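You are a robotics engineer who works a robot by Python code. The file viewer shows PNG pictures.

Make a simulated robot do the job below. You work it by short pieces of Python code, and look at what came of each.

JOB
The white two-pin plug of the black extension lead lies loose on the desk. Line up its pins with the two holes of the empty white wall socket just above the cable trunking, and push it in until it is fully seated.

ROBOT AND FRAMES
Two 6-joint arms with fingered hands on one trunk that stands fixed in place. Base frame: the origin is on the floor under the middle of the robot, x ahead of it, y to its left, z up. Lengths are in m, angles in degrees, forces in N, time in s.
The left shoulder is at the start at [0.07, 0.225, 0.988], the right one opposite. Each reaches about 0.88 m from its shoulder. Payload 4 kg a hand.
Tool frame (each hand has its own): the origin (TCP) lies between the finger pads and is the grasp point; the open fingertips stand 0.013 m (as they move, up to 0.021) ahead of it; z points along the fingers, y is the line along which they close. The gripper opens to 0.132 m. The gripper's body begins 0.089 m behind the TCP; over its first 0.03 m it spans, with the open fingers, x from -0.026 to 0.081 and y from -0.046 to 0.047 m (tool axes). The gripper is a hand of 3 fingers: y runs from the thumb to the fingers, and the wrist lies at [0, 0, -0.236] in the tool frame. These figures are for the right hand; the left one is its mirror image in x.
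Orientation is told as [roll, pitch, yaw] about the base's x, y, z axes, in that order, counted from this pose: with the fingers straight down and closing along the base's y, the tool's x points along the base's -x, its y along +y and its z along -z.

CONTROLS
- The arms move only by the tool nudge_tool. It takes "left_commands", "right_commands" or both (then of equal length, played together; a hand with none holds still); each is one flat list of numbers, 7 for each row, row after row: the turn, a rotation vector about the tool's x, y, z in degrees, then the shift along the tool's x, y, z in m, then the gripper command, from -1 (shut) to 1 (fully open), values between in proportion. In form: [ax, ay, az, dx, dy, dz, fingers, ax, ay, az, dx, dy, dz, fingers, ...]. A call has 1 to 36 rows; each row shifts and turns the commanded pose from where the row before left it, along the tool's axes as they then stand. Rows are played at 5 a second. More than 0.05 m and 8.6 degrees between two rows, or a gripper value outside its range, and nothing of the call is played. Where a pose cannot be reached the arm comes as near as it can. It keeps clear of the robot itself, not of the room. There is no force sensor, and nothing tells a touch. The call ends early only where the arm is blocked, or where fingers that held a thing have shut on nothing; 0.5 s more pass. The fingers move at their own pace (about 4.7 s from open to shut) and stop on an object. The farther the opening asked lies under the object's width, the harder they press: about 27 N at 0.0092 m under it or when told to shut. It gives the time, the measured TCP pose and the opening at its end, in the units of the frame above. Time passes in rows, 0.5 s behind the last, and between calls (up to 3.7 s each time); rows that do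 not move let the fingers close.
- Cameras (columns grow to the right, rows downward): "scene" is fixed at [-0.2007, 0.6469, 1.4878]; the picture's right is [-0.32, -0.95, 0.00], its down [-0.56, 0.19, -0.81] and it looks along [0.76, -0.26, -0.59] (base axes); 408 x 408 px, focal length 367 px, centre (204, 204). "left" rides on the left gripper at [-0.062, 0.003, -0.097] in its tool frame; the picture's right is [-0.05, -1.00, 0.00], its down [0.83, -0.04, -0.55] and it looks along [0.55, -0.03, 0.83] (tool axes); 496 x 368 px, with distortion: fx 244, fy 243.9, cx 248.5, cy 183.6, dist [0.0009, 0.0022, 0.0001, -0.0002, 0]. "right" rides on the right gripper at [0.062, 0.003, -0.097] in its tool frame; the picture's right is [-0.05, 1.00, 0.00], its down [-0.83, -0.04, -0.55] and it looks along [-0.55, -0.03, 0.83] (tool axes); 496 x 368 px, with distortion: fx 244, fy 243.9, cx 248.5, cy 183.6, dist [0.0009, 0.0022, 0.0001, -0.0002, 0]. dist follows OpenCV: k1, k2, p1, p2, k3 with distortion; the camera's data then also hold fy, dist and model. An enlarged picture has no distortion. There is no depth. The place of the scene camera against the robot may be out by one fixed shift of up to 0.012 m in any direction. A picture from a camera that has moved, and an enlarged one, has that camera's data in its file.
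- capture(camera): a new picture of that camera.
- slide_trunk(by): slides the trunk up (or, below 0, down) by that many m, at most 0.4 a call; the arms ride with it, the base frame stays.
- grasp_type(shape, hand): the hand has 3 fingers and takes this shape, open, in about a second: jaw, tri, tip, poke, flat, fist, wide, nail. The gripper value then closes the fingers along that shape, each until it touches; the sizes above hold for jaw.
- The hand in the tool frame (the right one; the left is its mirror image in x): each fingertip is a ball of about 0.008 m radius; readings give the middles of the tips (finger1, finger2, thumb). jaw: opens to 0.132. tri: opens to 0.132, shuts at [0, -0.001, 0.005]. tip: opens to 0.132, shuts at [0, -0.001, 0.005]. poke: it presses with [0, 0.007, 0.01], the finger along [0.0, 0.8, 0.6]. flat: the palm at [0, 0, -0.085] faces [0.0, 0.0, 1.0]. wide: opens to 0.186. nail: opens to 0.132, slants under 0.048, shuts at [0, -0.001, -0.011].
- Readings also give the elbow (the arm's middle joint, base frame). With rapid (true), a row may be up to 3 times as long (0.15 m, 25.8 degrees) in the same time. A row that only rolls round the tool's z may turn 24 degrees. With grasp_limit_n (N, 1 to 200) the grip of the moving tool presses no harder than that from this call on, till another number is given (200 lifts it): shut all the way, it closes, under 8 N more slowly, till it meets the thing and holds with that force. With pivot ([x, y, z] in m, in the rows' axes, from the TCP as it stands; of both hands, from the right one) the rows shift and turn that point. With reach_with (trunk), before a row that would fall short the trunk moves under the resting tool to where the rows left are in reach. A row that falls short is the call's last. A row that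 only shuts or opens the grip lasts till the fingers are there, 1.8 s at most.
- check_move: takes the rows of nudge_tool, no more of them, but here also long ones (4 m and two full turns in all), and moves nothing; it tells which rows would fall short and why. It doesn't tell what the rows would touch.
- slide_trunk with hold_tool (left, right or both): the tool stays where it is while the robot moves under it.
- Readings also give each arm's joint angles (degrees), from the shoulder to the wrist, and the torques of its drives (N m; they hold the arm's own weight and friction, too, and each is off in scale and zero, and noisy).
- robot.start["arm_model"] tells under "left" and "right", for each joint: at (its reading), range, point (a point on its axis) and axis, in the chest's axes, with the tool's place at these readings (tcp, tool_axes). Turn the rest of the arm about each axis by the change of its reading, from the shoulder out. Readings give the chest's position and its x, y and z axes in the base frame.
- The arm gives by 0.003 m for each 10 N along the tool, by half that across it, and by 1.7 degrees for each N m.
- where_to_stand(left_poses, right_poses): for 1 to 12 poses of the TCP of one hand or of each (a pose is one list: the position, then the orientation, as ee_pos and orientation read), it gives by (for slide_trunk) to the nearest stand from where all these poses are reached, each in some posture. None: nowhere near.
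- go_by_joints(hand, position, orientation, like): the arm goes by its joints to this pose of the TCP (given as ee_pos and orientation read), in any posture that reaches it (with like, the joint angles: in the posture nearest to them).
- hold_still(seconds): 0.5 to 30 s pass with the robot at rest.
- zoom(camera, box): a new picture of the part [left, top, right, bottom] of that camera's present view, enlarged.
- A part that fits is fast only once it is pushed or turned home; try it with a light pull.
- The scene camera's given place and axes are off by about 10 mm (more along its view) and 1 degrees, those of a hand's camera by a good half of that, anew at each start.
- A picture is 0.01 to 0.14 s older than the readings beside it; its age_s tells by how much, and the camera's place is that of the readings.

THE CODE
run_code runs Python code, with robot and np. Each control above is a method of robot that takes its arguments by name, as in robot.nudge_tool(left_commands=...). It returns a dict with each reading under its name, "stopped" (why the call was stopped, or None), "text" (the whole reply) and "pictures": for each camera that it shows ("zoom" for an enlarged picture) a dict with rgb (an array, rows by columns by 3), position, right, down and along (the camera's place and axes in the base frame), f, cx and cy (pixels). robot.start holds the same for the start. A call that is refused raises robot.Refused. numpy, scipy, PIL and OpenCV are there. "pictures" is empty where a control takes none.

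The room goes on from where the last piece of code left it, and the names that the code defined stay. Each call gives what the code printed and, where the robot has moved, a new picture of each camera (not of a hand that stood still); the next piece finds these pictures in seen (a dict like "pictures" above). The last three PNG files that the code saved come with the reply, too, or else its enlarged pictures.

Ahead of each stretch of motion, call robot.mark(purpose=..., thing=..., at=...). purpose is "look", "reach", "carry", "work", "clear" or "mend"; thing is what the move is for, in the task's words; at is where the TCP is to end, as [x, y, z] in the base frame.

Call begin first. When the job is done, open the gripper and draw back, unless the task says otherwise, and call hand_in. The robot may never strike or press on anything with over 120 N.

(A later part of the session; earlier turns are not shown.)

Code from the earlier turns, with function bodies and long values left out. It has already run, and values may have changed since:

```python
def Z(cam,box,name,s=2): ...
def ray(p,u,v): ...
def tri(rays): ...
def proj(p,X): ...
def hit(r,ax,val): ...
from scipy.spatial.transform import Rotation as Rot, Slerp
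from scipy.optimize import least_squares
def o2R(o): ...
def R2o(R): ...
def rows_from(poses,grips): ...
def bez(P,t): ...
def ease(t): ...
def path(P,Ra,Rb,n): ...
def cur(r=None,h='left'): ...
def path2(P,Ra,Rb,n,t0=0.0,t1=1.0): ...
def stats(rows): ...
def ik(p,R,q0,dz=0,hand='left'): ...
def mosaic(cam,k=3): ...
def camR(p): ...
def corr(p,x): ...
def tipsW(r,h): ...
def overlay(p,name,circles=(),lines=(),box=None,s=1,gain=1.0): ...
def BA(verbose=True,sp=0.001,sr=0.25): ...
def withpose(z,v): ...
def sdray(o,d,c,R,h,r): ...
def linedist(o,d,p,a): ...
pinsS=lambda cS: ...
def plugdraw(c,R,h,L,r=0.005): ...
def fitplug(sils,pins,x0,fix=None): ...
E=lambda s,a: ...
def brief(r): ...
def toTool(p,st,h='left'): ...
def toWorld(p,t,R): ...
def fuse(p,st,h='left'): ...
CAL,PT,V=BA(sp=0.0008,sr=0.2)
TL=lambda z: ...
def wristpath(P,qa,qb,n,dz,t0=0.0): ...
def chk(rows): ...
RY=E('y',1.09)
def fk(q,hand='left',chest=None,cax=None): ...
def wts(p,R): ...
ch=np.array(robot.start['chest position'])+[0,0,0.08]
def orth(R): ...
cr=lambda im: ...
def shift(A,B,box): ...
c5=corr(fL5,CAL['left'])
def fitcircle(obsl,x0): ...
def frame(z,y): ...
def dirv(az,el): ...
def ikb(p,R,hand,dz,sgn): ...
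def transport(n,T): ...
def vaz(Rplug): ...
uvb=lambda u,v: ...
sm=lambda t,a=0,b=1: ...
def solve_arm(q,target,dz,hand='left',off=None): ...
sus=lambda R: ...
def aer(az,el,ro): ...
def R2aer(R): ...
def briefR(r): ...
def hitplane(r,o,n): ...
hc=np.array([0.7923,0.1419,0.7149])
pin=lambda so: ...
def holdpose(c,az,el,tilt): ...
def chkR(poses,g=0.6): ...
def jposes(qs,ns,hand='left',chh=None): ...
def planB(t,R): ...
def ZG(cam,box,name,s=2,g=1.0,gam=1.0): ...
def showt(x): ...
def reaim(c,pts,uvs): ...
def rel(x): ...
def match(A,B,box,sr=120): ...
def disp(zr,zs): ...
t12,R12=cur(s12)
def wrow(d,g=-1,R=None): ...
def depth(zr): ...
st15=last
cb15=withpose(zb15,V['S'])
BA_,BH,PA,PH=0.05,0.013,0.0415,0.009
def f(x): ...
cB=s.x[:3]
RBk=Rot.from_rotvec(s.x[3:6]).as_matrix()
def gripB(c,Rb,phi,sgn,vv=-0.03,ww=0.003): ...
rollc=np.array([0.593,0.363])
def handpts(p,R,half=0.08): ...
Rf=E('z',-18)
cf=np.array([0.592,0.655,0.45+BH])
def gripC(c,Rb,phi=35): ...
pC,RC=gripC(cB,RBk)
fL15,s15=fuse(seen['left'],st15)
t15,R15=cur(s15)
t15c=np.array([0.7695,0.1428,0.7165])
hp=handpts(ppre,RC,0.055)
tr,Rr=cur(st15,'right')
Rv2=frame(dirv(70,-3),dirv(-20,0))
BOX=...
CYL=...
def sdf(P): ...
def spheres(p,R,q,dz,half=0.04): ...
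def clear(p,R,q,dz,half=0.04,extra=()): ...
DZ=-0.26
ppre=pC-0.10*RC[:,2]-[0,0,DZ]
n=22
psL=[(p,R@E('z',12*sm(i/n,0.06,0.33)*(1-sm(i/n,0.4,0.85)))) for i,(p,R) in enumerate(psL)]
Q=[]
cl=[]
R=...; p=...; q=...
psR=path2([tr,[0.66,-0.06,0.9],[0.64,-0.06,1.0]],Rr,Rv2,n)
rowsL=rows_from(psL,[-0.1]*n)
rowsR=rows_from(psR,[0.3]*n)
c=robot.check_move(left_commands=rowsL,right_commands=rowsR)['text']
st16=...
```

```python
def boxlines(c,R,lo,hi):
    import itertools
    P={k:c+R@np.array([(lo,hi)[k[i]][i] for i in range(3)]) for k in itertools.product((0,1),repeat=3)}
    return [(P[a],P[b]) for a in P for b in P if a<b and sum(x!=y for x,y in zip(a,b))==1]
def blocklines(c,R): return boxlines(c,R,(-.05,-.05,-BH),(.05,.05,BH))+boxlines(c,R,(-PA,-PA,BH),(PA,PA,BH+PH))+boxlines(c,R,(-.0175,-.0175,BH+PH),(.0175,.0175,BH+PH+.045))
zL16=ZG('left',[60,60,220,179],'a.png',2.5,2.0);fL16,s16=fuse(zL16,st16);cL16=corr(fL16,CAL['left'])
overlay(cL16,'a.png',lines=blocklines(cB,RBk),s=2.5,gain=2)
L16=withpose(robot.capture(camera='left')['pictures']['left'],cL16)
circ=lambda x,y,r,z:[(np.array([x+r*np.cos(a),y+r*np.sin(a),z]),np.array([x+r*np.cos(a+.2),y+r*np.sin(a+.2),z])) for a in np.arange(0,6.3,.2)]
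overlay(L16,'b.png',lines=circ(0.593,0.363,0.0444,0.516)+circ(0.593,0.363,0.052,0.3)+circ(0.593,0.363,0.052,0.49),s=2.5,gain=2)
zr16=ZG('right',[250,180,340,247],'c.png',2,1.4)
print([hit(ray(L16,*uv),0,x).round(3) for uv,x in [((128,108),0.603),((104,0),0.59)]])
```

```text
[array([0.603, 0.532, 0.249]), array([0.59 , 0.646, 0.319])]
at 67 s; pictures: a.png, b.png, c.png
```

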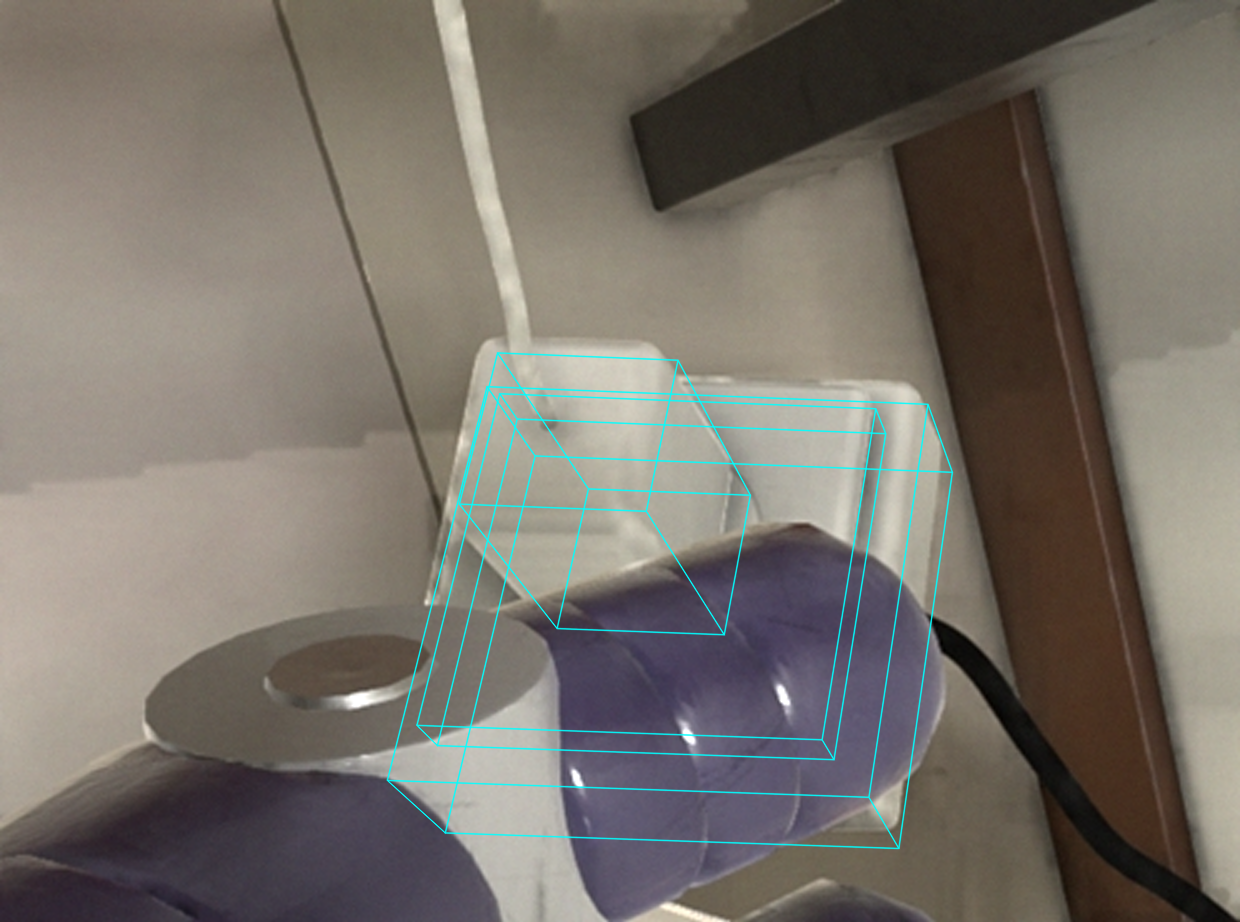

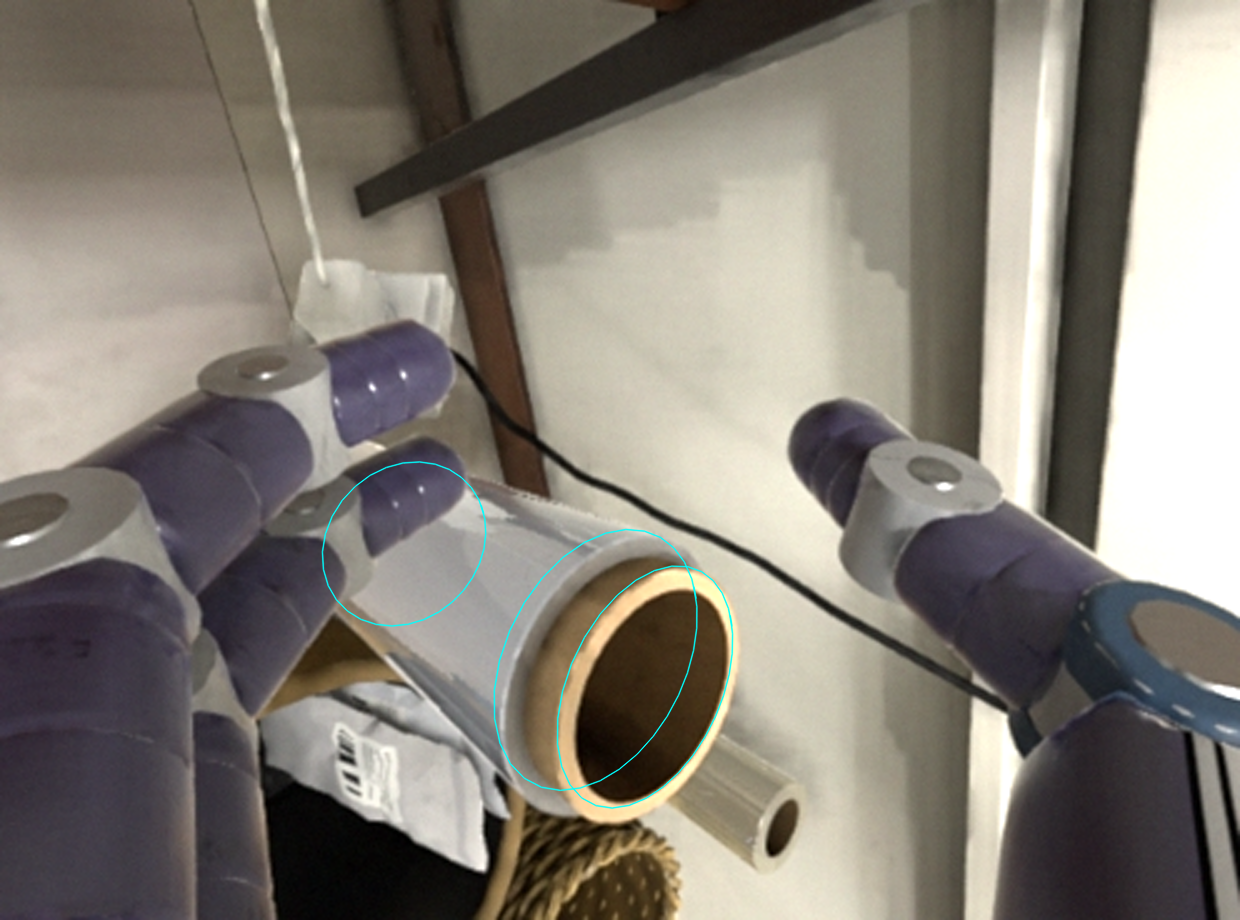

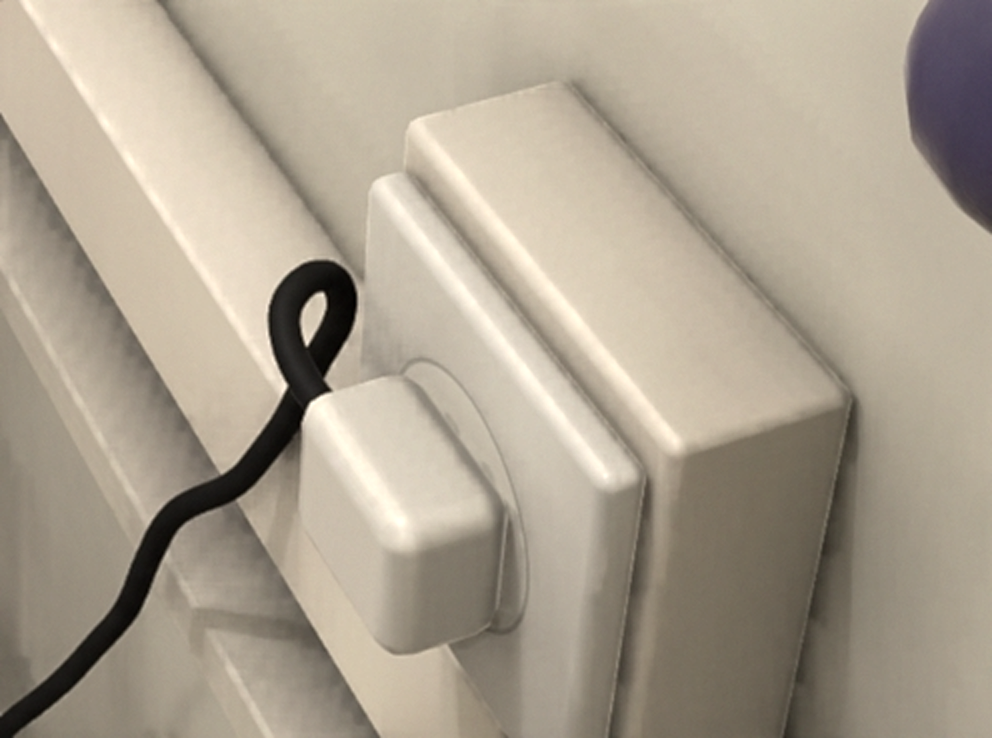

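```python
last=robot.slide_trunk(by=-0.26);brief(last);briefR(last);st17=last;print(last['chest position'],last['chest axes'],last['left_elbow'])
```

```text
stopped None
clock 70.5
left_ee_pos [0.5428, 0.48, 0.3205]
left_orientation [-43.8, -19.1, 92.2]
left_gripper_width 0.0597
left_fingertips [[-0.0119, 0.0368, 0.0044], [0.0118, 0.038, 0.0052], [0.0005, -0.0388, 0.0037]]
left_joint angles [95.8, 35.6, 0.0, 94.0, -11.7, 46.5, 149.5]
left_joint torques [10.78, -2.5, 1.43, -3.08, -0.15, 1.04, -0.16]
right_ee_pos [0.6405, -0.061, 0.7403]
right_orientation [4.1, 87.0, -105.7]
right_gripper_width 0.0858
right_fingertips [[0.012, 0.0507, 0.0051], [-0.012, 0.0511, 0.0056], [-0.0008, -0.0522, 0.0041]]
right_joint angles [131.7, 9.9, 0.0, 94.0, 94.6, -75.2, -55.0]
right_joint torques [15.82, -1.1, 0.83, -4.08, 0.41, -0.78, 0.02]
[0.0158, -0.0, 0.8074] [[0.9998, 0.0, -0.0191], [0.0, 1.0, 0.0], [0.0191, 0.0, 0.9998]] [0.3324, 0.4093, 0.8011]
at 70 s; pictures: scene, right, left
```

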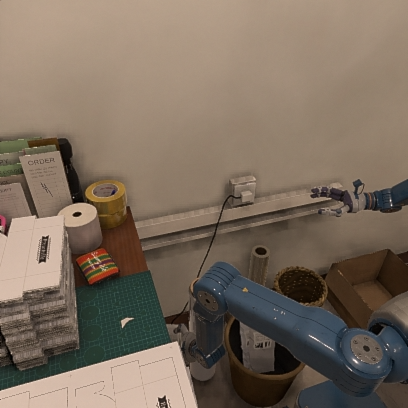

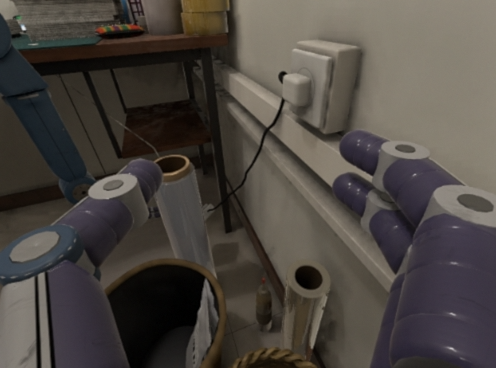

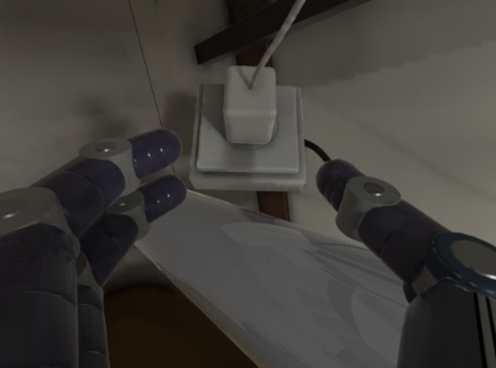

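```python
mL17=mosaic('left');fL17,s17=fuse(mL17,st17);cL17=corr(fL17,CAL['left']);t17,R17=cur(s17)
overlay(cL17,'a.png',lines=blocklines(cB,RBk),gain=2)
zL17=ZG('left',[160,50,360,198],'b.png',2.5,1.8);zr17=ZG('right',[0,0,320,237],'c.png',2.5,1.8,0.8)
```

```text
at 70 s; pictures: a.png, b.png, c.png
```

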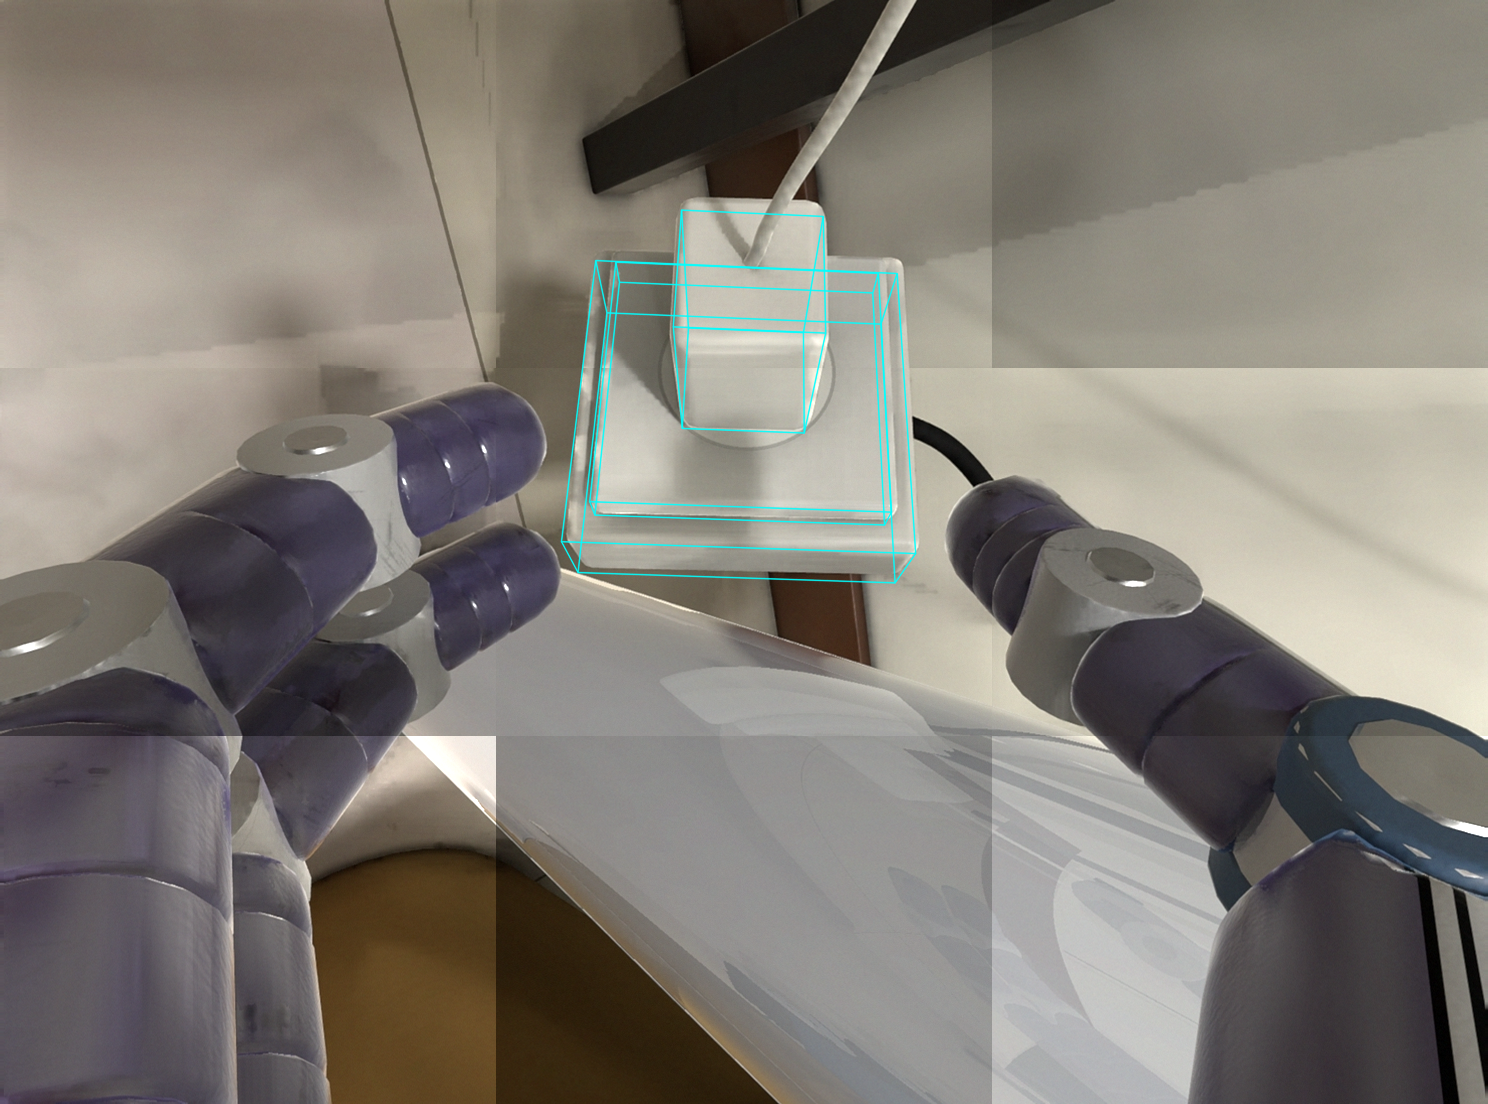

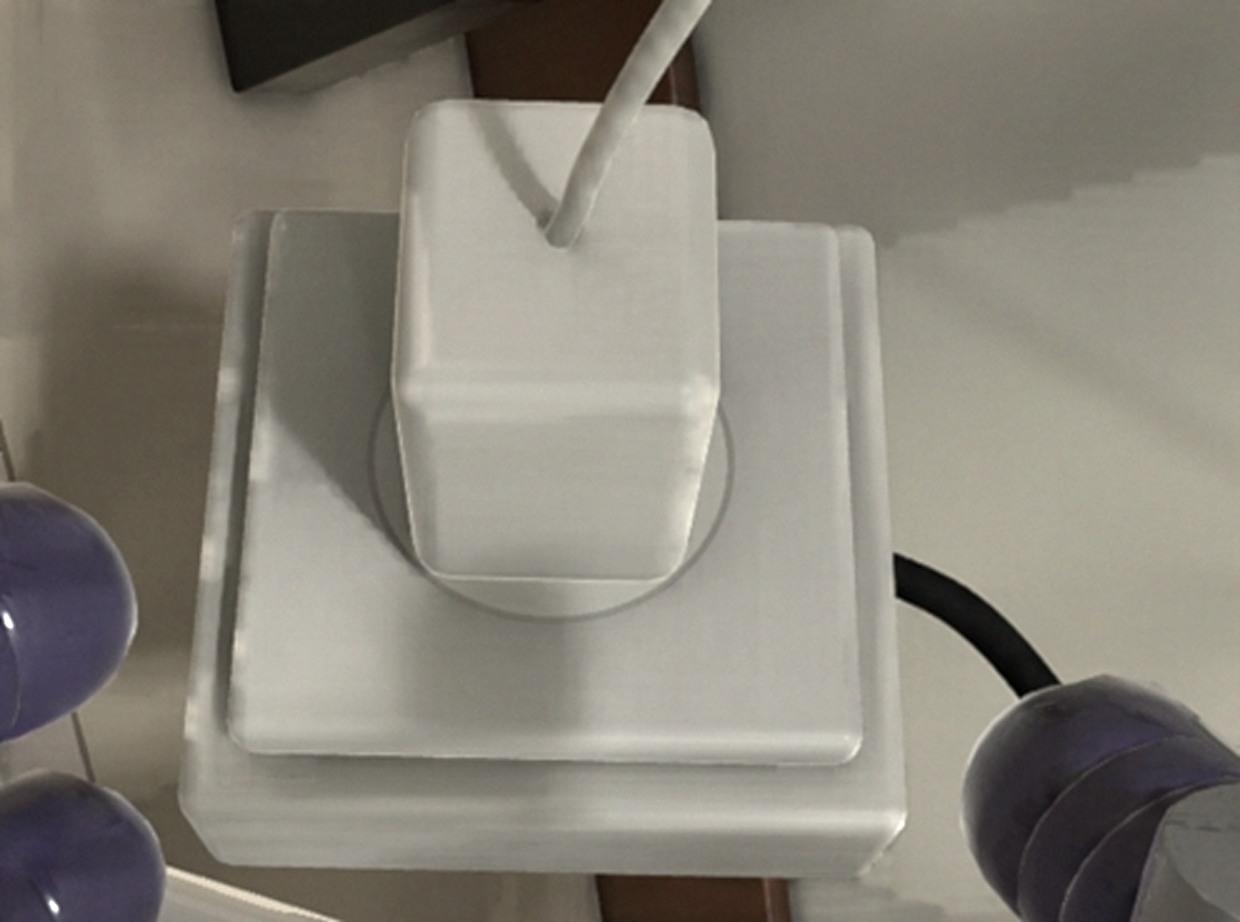

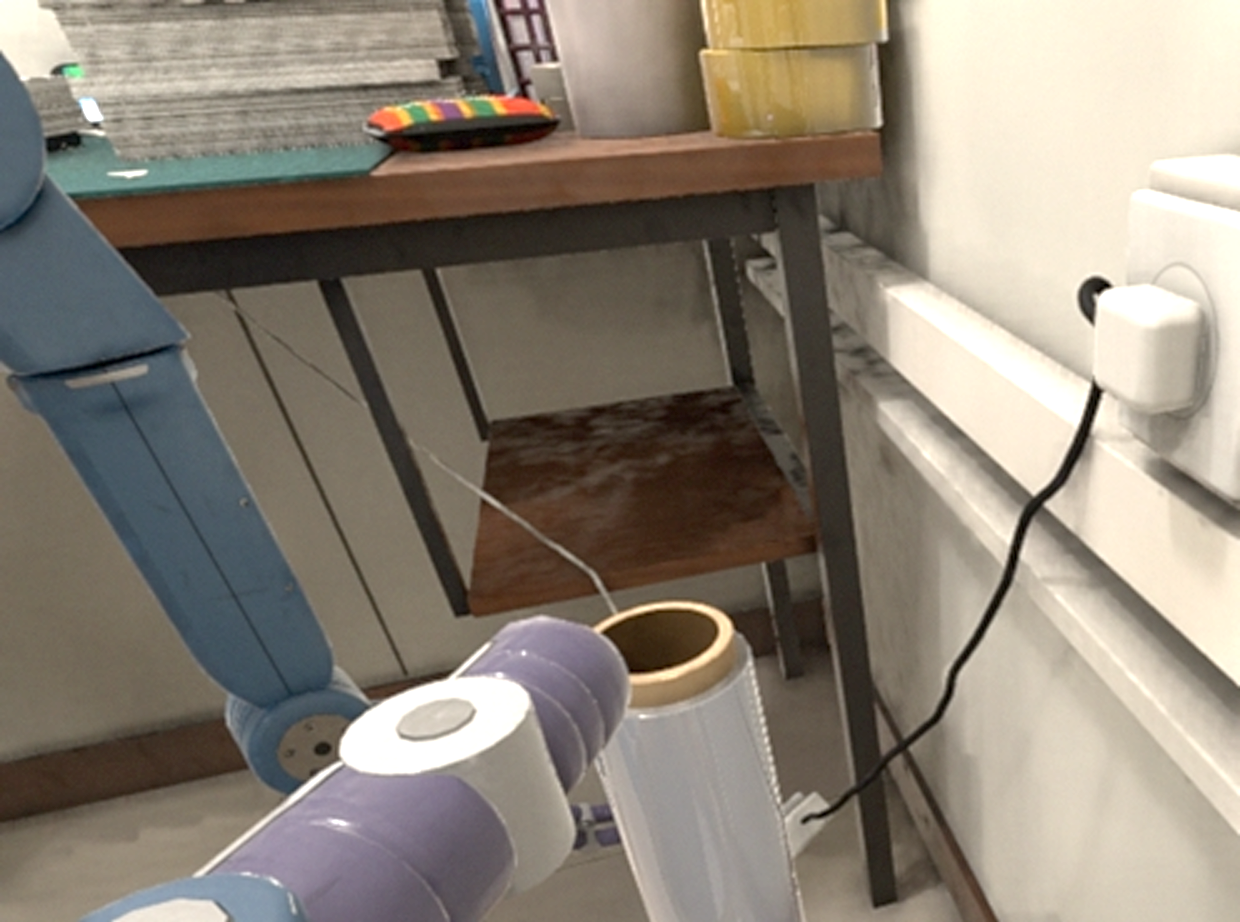

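```python
c17=withpose(zL17,cL17)
silB=np.array([(245,211),(232,230),(208,520),(182,765),(181,810),(215,858),(228,865),(550,871),(855,878),(885,850),(905,820),(893,540),(875,245),(862,228)])/2.5
silP=np.array([(283,211),(272,225),(250,480),(228,725),(243,752),(550,759),(845,765),(861,735),(848,480),(837,238),(820,224)])/2.5
silC=np.array([(440,100),(560,102),(672,106),(703,116),(714,150),(719,385),(700,480),(685,562),(660,581),(550,579),(440,577),(417,558),(393,380),(404,150),(415,114)])/2.5
def f(x):
    R=Rot.from_rotvec(x[3:6]).as_matrix();c=x[:3];pa,ca,cb_,chh=x[6:10]
    r=[sdray(*ray(c17,*uv),c,R,np.array([.05,.05,BH]),0.003) if False else sdray2(*ray(c17,*uv),c,R,np.array([.05,.05,BH]),0.003) for uv in silB]
    r+=[sdray2(*ray(c17,*uv),c+R[:,2]*(BH+PH/2),R,np.array([pa,pa,PH/2]),0.003) for uv in silP]
    r+=[sdray2(*ray(c17,*uv),c+R[:,2]*(BH+PH+chh/2),R,np.array([ca,cb_,chh/2]),0.005) for uv in silC]
    pts=[((.05,0,0),(366,244)),((.05,-.05,-BH),(570,240)),((-.05,-.05,-BH),(588,702))]
    r2=np.concatenate([proj(cb15,c+R@p)-np.array(uv)/2.5 for p,uv in pts])
    return np.r_[np.array(r)/0.0003,r2/8]
def sdray2(o,d,c,R,h,r):
    o=R.T@(o-c);d=R.T@d;t0=-o@d
    P=o+np.outer(t0+np.linspace(-0.07,0.07,1401),d);q=np.abs(P)-(h-r)
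    return (np.linalg.norm(np.maximum(q,0),axis=1)+np.minimum(q.max(1),0)-r).min()
s=least_squares(f,np.r_[cB,Rot.from_matrix(RBk).as_rotvec(),PA,0.018,0.018,0.045],x_scale=0.01)
cB2=s.x[:3];RB2=Rot.from_rotvec(s.x[3:6]).as_matrix();print(cB2,cB,s.x[6:],s.fun.round(1));print(RB2.T)
DZT=st17['chest position'][2]-robot.start['chest position'][2]
def gripC(c,Rb,phi=35):
    u,v,w=Rb.T;z=v*np.cos(np.radians(phi))-w*np.sin(np.radians(phi));R=frame(z,-u);return c+0.0455*w-0.005*z,R
pC,RC=gripC(cB2,RB2);print(R17.T@(pC-t17),Rot.from_matrix(R17.T@RC).as_rotvec(degrees=True))
qC,_=ik(pC,RC,st17['left_joint angles'],DZT);print(qC.round(),clear(pC,RC,qC,DZT))
psG=path2([t17,pC-0.04*RC[:,2],pC],R17,RC,10,0,0.6);rowsG=rows_from(psG,[-0.1]*10);print(chk(rowsG))
```

```text
[0.6297 0.481  0.2248] [0.6314 0.4777 0.2207] [0.0422 0.0181 0.0206 0.0465] [-0.1  0.8 -1.2 -0.2 -0.  -0.4  0.8  0.4  0.7 -0.2 -0.8  0.8  0.4 -0.9
  0.9  0.1 -0.4 -0.   0.4 -0.8  0.1 -0.6 -0.7  0.2  0.7 -0.1  0.1 -0.2
  0.5 -0.6 -0.5 -0.2  1.3 -0.1 -0.8  0.1  0.5 -0.6 -0.   0.1 -1.2  0.
 -0.3 -0.3 -0.2  0.1]
[[ 0.7292 -0.1771  0.6609]
 [ 0.5023  0.7944 -0.3414]
 [-0.4646  0.581   0.6683]]
[-0.0024 -0.0006  0.0925] [-0.0179 -3.3182 -1.2627]
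[ 79.  25.   0.  66.  -6.  35. 161.] [(0.021, 'roll', 'sensor'), (0.089, 'shelf', 'cam'), (0.098, 'post', 'cam')]
every row is in reach
at 70 s; pictures: scene
```

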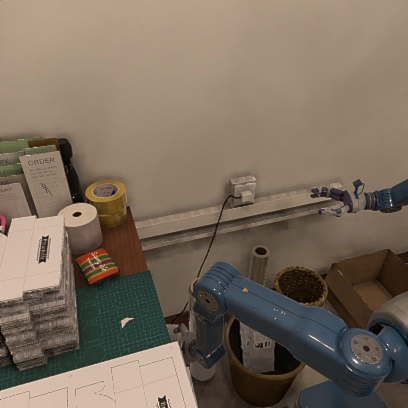

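```python
pC,RC=gripC(cB2,RB2,36)
psG=path2([t17,pC-0.04*RC[:,2],pC],R17,RC,10,0,0.6);rowsG=rows_from(psG,[-0.1]*7+[-0.15]*3)
last=robot.nudge_tool(left_commands=rowsG);brief(last);st18=last
zL18=ZG('left',[124,90,372,274],'a.png',2.5,1.8);fL18,s18=fuse(zL18,st18);t18,R18=cur(s18)
overlay(corr(fL18,CAL['left']),'a.png',[(t,0.008) for t in tipsW(s18,'left')],lines=blocklines(cB2,RB2),s=2.5,gain=1.8)
print([(RB2.T@(t-cB2)*1000).round(1) for t in tipsW(s18,'left')])
```

```text
stopped None
clock 73.6
left_ee_pos [0.6075, 0.5078, 0.2586]
left_orientation [-44.7, -20.1, 94.9]
left_gripper_width 0.0561
left_fingertips [[-0.0119, 0.0359, 0.0042], [0.0119, 0.0364, 0.0051], [-0.0002, -0.0378, 0.0039]]
left_joint angles [78.8, 25.8, 0.0, 64.9, -7.9, 34.5, 162.2]
left_joint torques [12.34, 0.48, 1.04, -3.57, 0.2, 0.97, -0.28]
[array([-35.4,   9. ,  55.2]), array([-35.9,  -4.2,  35.4]), array([38.3,  1.8, 45.7])]
at 74 s; pictures: scene, left, a.png
```

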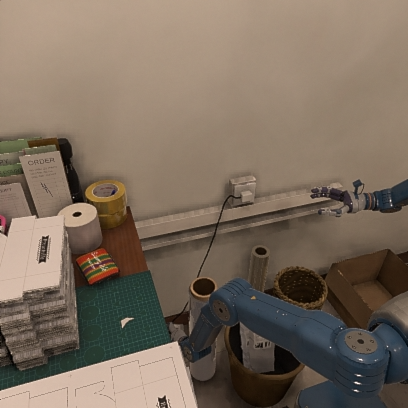

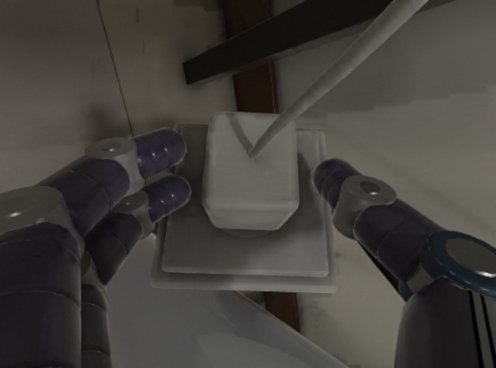

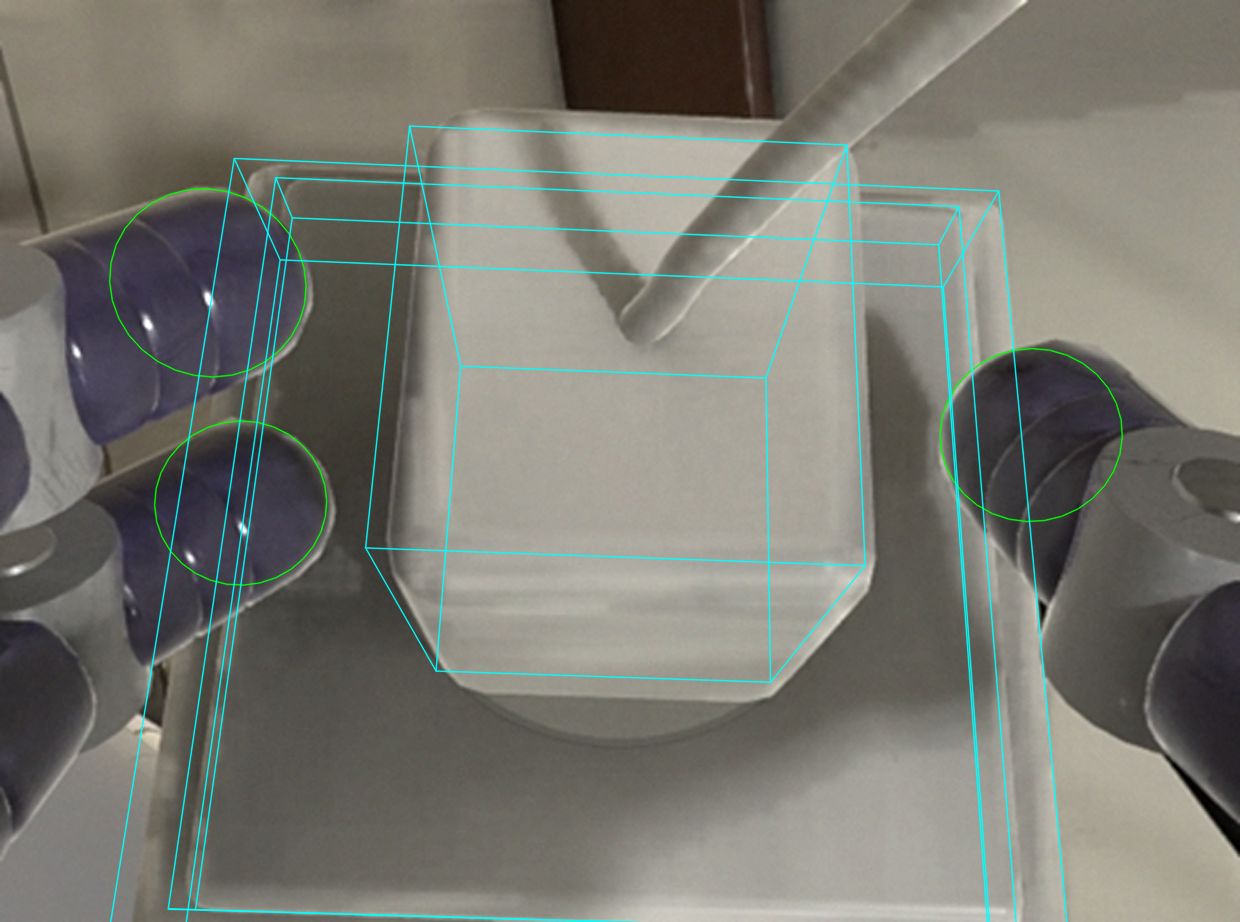

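```python
last=robot.nudge_tool(left_commands=[0,0,0,0,0,0,-1]*2);brief(last);st19=last
```

```text
stopped None
clock 75.4
left_ee_pos [0.6074, 0.5078, 0.2583]
left_orientation [-44.6, -20.1, 94.9]
left_gripper_width 0.0318
left_fingertips [[-0.0121, 0.0229, 0.0047], [0.0113, 0.0234, 0.0054], [0.0, -0.0236, 0.0031]]
left_joint angles [78.8, 25.8, 0.0, 64.8, -7.9, 34.5, 162.2]
left_joint torques [12.41, 0.36, 1.35, -4.29, 0.16, 1.07, -0.23]
at 75 s; pictures: scene, left
```

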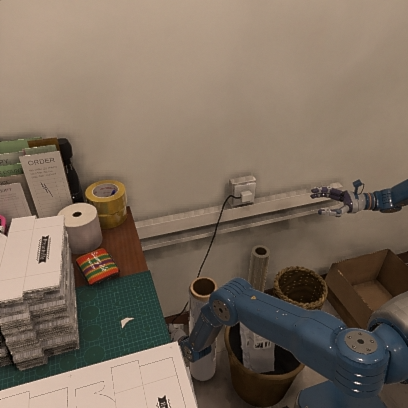

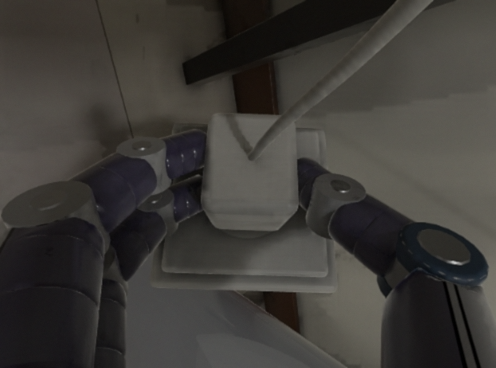

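```python
zL19=ZG('left',[110,95,390,303],'a.png',2.5,1.9)
```

```text
at 75 s; pictures: a.png
```

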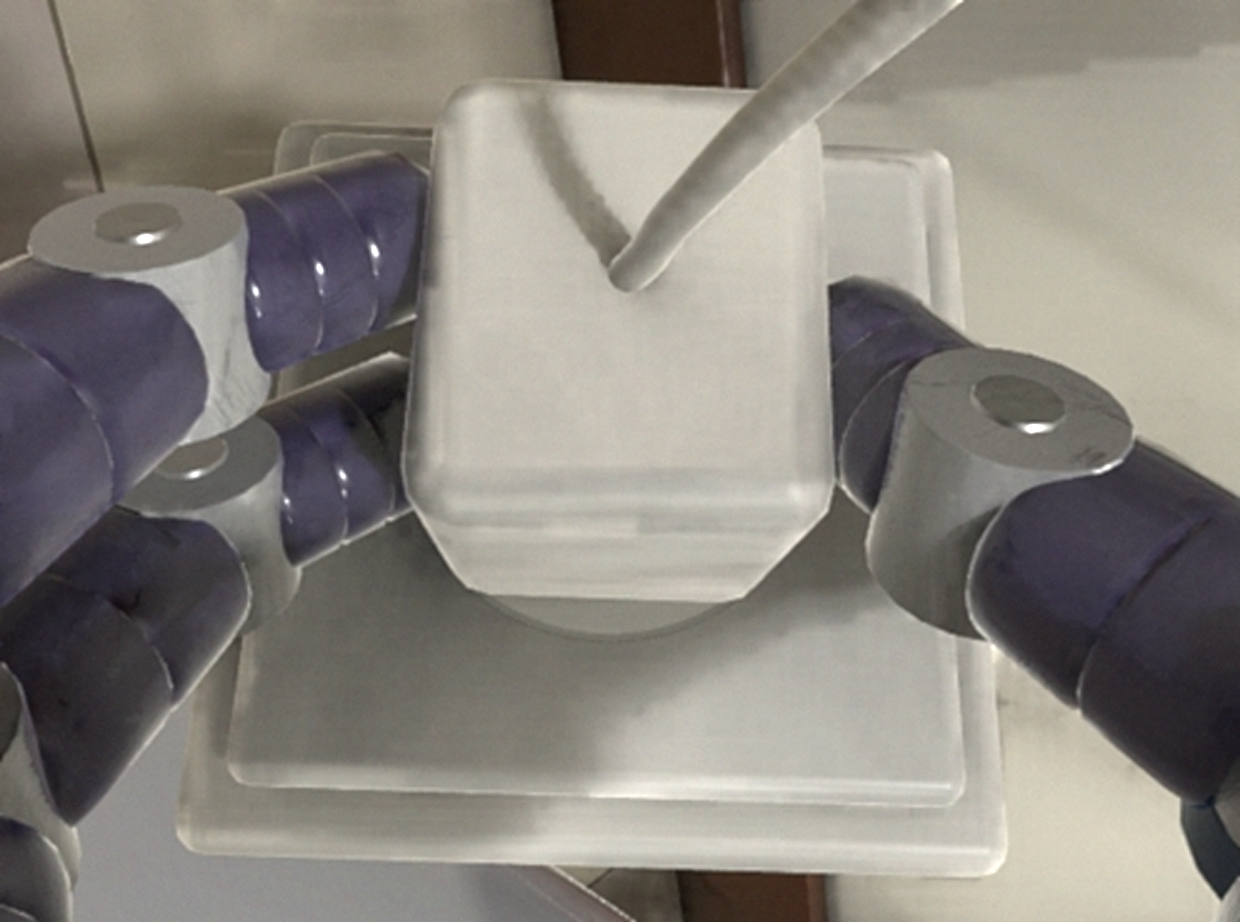

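```python
c19=TL(zL19);fL19,s19=fuse(zL19,st19);t19,R19=cur(s19)
sB=np.array([(296,121),(281,131),(275,168),(430,127),(830,146),(932,150),(948,165),(962,320),(997,660),(1006,855),(990,876),(600,866),(195,854),(177,832),(193,700)])/2.5
sP=np.array([(320,134),(312,150),(912,158),(928,300),(955,640),(963,790),(945,805),(600,797),(243,785),(229,765),(243,640)])/2.5
sC=np.array([(478,79),(600,84),(745,90),(819,135),(830,300),(834,480),(828,510),(785,556),(742,599),(600,599),(478,594),(440,550),(408,497),(402,460),(420,280),(436,125),(452,92)])/2.5
def fitblock(cam,sB,sP,sC,c0,R0):
    def f(x):
        R=Rot.from_rotvec(x[3:6]).as_matrix()@R0;c=x[:3]
        r=[sdray2(*ray(cam,*uv),c,R,np.array([.05,.05,BH]),0.003) for uv in sB]
        r+=[sdray2(*ray(cam,*uv),c+R[:,2]*(BH+PH/2),R,np.array([.0422,.0422,PH/2]),0.003) for uv in sP]
        r+=[sdray2(*ray(cam,*uv),c+R[:,2]*(BH+PH+.0465/2),R,np.array([.018,.0205,.0465/2]),0.005) for uv in sC]
        return np.array(r)/0.0003
    s=least_squares(f,np.r_[c0,0,0,0],x_scale=0.01);print(np.abs(s.fun).max());return s.x[:3],Rot.from_rotvec(s.x[3:6]).as_matrix()@R0
ctb,Rtb=fitblock(c19,sB,sP,sC,R19.T@(cB2-t19),R19.T@RB2);print(ctb,R19.T@(cB2-t19));print(Rtb.T)
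o2=np.array([(325,418),(375,438),(382,447),(340,558),(298,662),(272,674),(250,668),(234,659)])/1.6+[700,100]
o2p=np.array([(310,449),(328,460),(293,555),(258,650),(240,651)])/1.6+[700,100]
o5=np.array([(288,148),(325,146),(358,158),(210,465),(235,477),(212,452)])/2.5
def f(x):
    R=E('z',x[3]);c=x[:3]
    r=[sdray2(*ray(cam,*uv),c,R,np.array([.05,.05,BH]),0.003) for cam,pts in[(V['L2'],o2),(c5,o5)] for uv in pts]
    r+=[sdray2(*ray(V['L2'],*uv),c+R[:,2]*(BH+PH/2),R,np.array([.0422,.0422,PH/2]),0.003) for uv in o2p]
    return np.r_[np.array(r)/0.001,(c[2]-0.463)/0.003]
s=least_squares(f,[0.568,0.678,0.463,0],x_scale=[.01,.01,.01,5]);print('original',s.x,s.fun.round(1));orig=s.x
```

```text
2.179621921294383
[ 0.0378 -0.0007  0.0299] [0.0379 0.0001 0.0291]
[[-0.0025 -1.      0.0005]
 [-0.6028  0.0019  0.7979]
 [-0.7979  0.0017 -0.6028]]
original [0.5712 0.6742 0.4654 0.0386] [ 0.2  0.4  0.3  1.   1.  -0.3  0.8  0.6  0.1  0.2 -0.7  0.1 -0.8 -0.
  0.6 -0.2 -1.2 -0.6  0.1  0.8]
at 75 s; pictures: none, as the robot has not moved
```

```python
cb0=t19+R19@ctb;Rb0=R19@Rtb
cf=np.array([0.594,0.641,0.463]);Rf=E('z',-23);ex=hc+[-0.012,0.02,0]
print(np.linalg.norm(cf[:2]-orig[:2]),np.linalg.norm(cf+Rf[:,0]*.05-ex),np.linalg.norm(cb0+Rb0[:,0]*.05-ex))
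def tool_of(c,Rb): R=Rb@Rtb.T;return c-R@ctb,R
def corners(c,Rb): return [(c+Rb@[a,b,h],0.0,'block') for a in(-.05,0,.05) for b in(-.05,0,.05) for h in(-BH,BH)]
n=32;Rm=E('z',-45);sl=Slerp([0,1],Rot.from_matrix([Rb0,Rm]));q=np.array(st19['left_joint angles']);psK=[]
for i in range(n+1):
    t=i/n
    c=bez([cb0,(0.622,0.52,0.30),(0.615,0.52,0.50),(0.61,0.53,0.50),(0.60,0.58,0.482),cf+[0,0,0.012]],0.6*sm(t)+0.4*t)
    Rb=E('z',22*sm(t,0.45,1))@sl(float(sm(t,0.03,0.55))).as_matrix()
    p,R=tool_of(c,Rb);q,e=ik(p,R,q,DZT);psK.append((p,R))
    if i%2==0: print(i,q.round(0),c.round(3),np.linalg.norm(c+Rb[:,0]*.05-ex).round(3),clear(p,R,q,DZT,0.026,corners(c,Rb)))
rowsK=rows_from(psK,[-1]*n);print(stats(rowsK),chk(rowsK))
```

```text
0.04023689497397983 0.5425211297399023 0.5640516575502609
0 [ 79.  26.   0.  65.  -8.  34. 162.] [0.631 0.481 0.225] 0.564 [(0.02, 'roll', 'block'), (0.08, 'leg', 'block'), (0.087, 'shelf', 'cam')]
2 [ 82.  27.   0.  68.  -9.  35. 160.] [0.629 0.487 0.238] 0.557 [(0.025, 'roll', 'block'), (0.074, 'shelf', 'cam'), (0.076, 'leg', 'block')]
4 [ 87.  29.   0.  73.  -6.  34. 152.] [0.628 0.494 0.259] 0.544 [(0.032, 'roll', 'block'), (0.057, 'shelf', 'cam'), (0.074, 'leg', 'block')]
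6 [ 94.  31.   0.  79.  -1.  34. 137.] [0.625 0.501 0.289] 0.526 [(0.035, 'roll', 'sensor'), (0.046, 'shelf', 'cam'), (0.068, 'desk', 'forearm')]
8 [101.  33.   0.  85.   7.  35. 118.] [0.623 0.508 0.324] 0.504 [(0.031, 'roll', 'wrist'), (0.055, 'shelf', 'cam'), (0.063, 'desk', 'forearm')]
10 [109.  34.   0.  90.  17.  36.  98.] [0.62  0.514 0.363] 0.483 [(0.024, 'roll', 'wrist'), (0.056, 'shelf', 'finger'), (0.062, 'desk', 'forearm')]
12 [115.  35.   0.  95.  24.  39.  81.] [0.618 0.52  0.4  ] 0.464 [(0.02, 'roll', 'palm'), (0.041, 'shelf', 'block'), (0.067, 'desk', 'forearm')]
14 [121.  36.   0.  98.  30.  41.  67.] [0.615 0.527 0.432] 0.451 [(0.014, 'shelf', 'block'), (0.028, 'roll', 'palm'), (0.071, 'desk', 'forearm')]
16 [124.  36.   0. 100.  33.  43.  58.] [0.612 0.535 0.457] 0.445 [(0.006, 'shelf', 'block'), (0.043, 'roll', 'palm'), (0.07, 'leg', 'block')]
18 [127.  38.   0. 100.  37.  44.  53.] [0.609 0.545 0.473] 0.446 [(0.01, 'shelf', 'block'), (0.059, 'roll', 'palm'), (0.065, 'leg', 'block')]
20 [128.  38.   0.  99.  40.  45.  50.] [0.606 0.558 0.481] 0.453 [(0.018, 'shelf', 'block'), (0.054, 'apron', 'cam'), (0.061, 'leg', 'block')]
22 [128.  38.   0.  97.  44.  45.  49.] [0.603 0.572 0.484] 0.466 [(0.021, 'shelf', 'block'), (0.043, 'apron', 'cam'), (0.055, 'desk', 'cam')]
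24 [127.  38.   0.  94.  48.  45.  48.] [0.601 0.588 0.483] 0.482 [(0.02, 'shelf', 'block'), (0.035, 'apron', 'cam'), (0.053, 'desk', 'cam')]
26 [125.  38.   0.  91.  52.  45.  47.] [0.598 0.604 0.481] 0.498 [(0.018, 'shelf', 'block'), (0.027, 'apron', 'cam'), (0.052, 'desk', 'forearm')]
28 [124.  38.   0.  88.  56.  45.  45.] [0.596 0.619 0.478] 0.514 [(0.015, 'shelf', 'block'), (0.023, 'apron', 'cam'), (0.045, 'desk', 'forearm')]
30 [122.  38.   0.  85.  58.  44.  44.] [0.595 0.631 0.476] 0.528 [(0.013, 'shelf', 'block'), (0.022, 'apron', 'cam'), (0.038, 'desk', 'forearm')]
32 [122.  39.   0.  84.  59.  44.  43.] [0.594 0.641 0.475] 0.537 [(0.012, 'shelf', 'block'), (0.023, 'apron', 'cam'), (0.031, 'desk', 'forearm')]
(32, np.float64(4.67), np.float64(0.0208)) every row is in reach
at 75 s; pictures: scene
```

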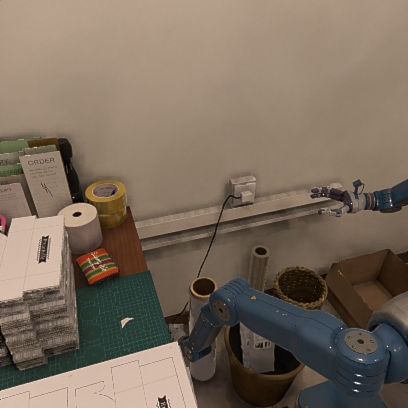

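```python
n=26;q=np.array(st19['left_joint angles']);psK=[];cl=[]
for i in range(n+1):
    t=i/n
    c=bez([cb0,(0.61,0.53,0.30),(0.575,0.50,0.47),(0.585,0.50,0.505),(0.594,0.585,0.48)],0.6*sm(t)+0.4*t)
    Rb=E('z',22*sm(t,0.55,1))@sl(float(sm(t,0.03,0.68))).as_matrix()
    p,R=tool_of(c,Rb);q,e=ik(p,R,q,DZT);psK.append((p,R));cl.append(clear(p,R,q,DZT,0.026,corners(c,Rb))[0]+(i,round(float(np.linalg.norm(c+Rb[:,0]*.05-ex)),3)))
print(cl)
rowsK=rows_from(psK,[-1]*n);c=chk(rowsK);print(stats(rowsK),c)
if 'every row' in c and min(x[0] for x in cl)>=0.015:
    robot.mark(purpose='mend',thing='block of the extension lead, back onto its shelf',at=[float(v) for v in tool_of(cf,Rf)[0]])
    last=robot.nudge_tool(left_commands=rowsK);brief(last);st20=last;print(psK[-1][0],R2o(psK[-1][1]))
```

```text
[(0.02, 'roll', 'block', 0, 0.564), (0.023, 'roll', 'block', 1, 0.562), (0.026, 'roll', 'block', 2, 0.558), (0.03, 'roll', 'block', 3, 0.553), (0.033, 'roll', 'block', 4, 0.547), (0.034, 'roll', 'block', 5, 0.538), (0.033, 'roll', 'block', 6, 0.529), (0.031, 'roll', 'block', 7, 0.518), (0.029, 'roll', 'block', 8, 0.507), (0.027, 'roll', 'block', 9, 0.495), (0.025, 'roll', 'block', 10, 0.483), (0.024, 'roll', 'block', 11, 0.472), (0.022, 'roll', 'palm', 12, 0.462), (0.024, 'roll', 'block', 13, 0.453), (0.026, 'roll', 'block', 14, 0.446), (0.027, 'shelf', 'block', 15, 0.441), (0.023, 'shelf', 'block', 16, 0.438), (0.021, 'shelf', 'block', 17, 0.436), (0.021, 'shelf', 'block', 18, 0.437), (0.021, 'shelf', 'block', 19, 0.44), (0.022, 'shelf', 'block', 20, 0.445), (0.023, 'shelf', 'block', 21, 0.451), (0.023, 'shelf', 'block', 22, 0.459), (0.022, 'shelf', 'block', 23, 0.467), (0.02, 'shelf', 'block', 24, 0.475), (0.019, 'shelf', 'block', 25, 0.482), (0.017, 'shelf', 'block', 26, 0.488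)]
(26, np.float64(4.59), np.float64(0.0214)) every row is in reach
stopped None
clock 81.1
left_ee_pos [0.5934, 0.5828, 0.5284]
left_orientation [-0.5, -52.6, 67.5]
left_gripper_width 0.0318
left_fingertips [[-0.0121, 0.0229, 0.0047], [0.0113, 0.0234, 0.0054], [0.0, -0.0236, 0.0031]]
left_joint angles [124.0, 32.5, 0.0, 91.5, 61.5, 48.0, 49.4]
left_joint torques [13.09, -7.47, 1.36, -6.51, -0.65, 1.23, -0.24]
[0.593  0.5842 0.5282] [  0.1638 -52.9321  66.7604]
at 81 s; pictures: scene, left
```

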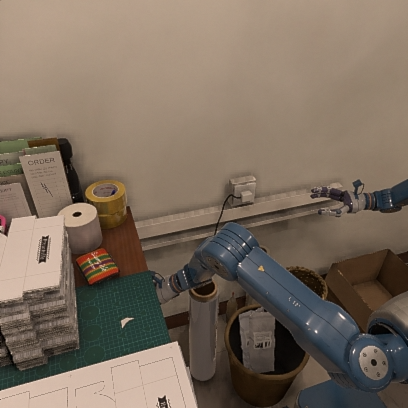

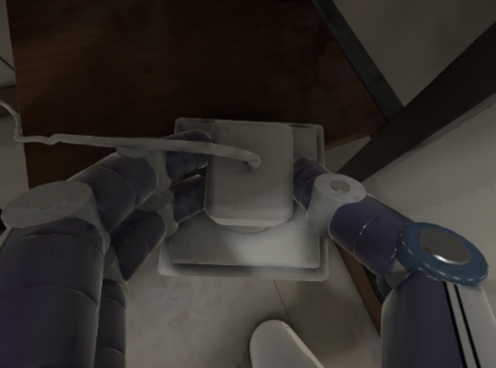

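```python
zL20=ZG('left',[110,95,390,303],'a.png',2.5,2.2,0.8);zr20=ZG('right',[20,20,250,191],'b.png',2.6,1.8,0.8);zl=ZG('left',[0,0,496,368],'c.png',2.5,2.5,0.7)
```

```text
at 81 s; pictures: a.png, b.png, c.png
```

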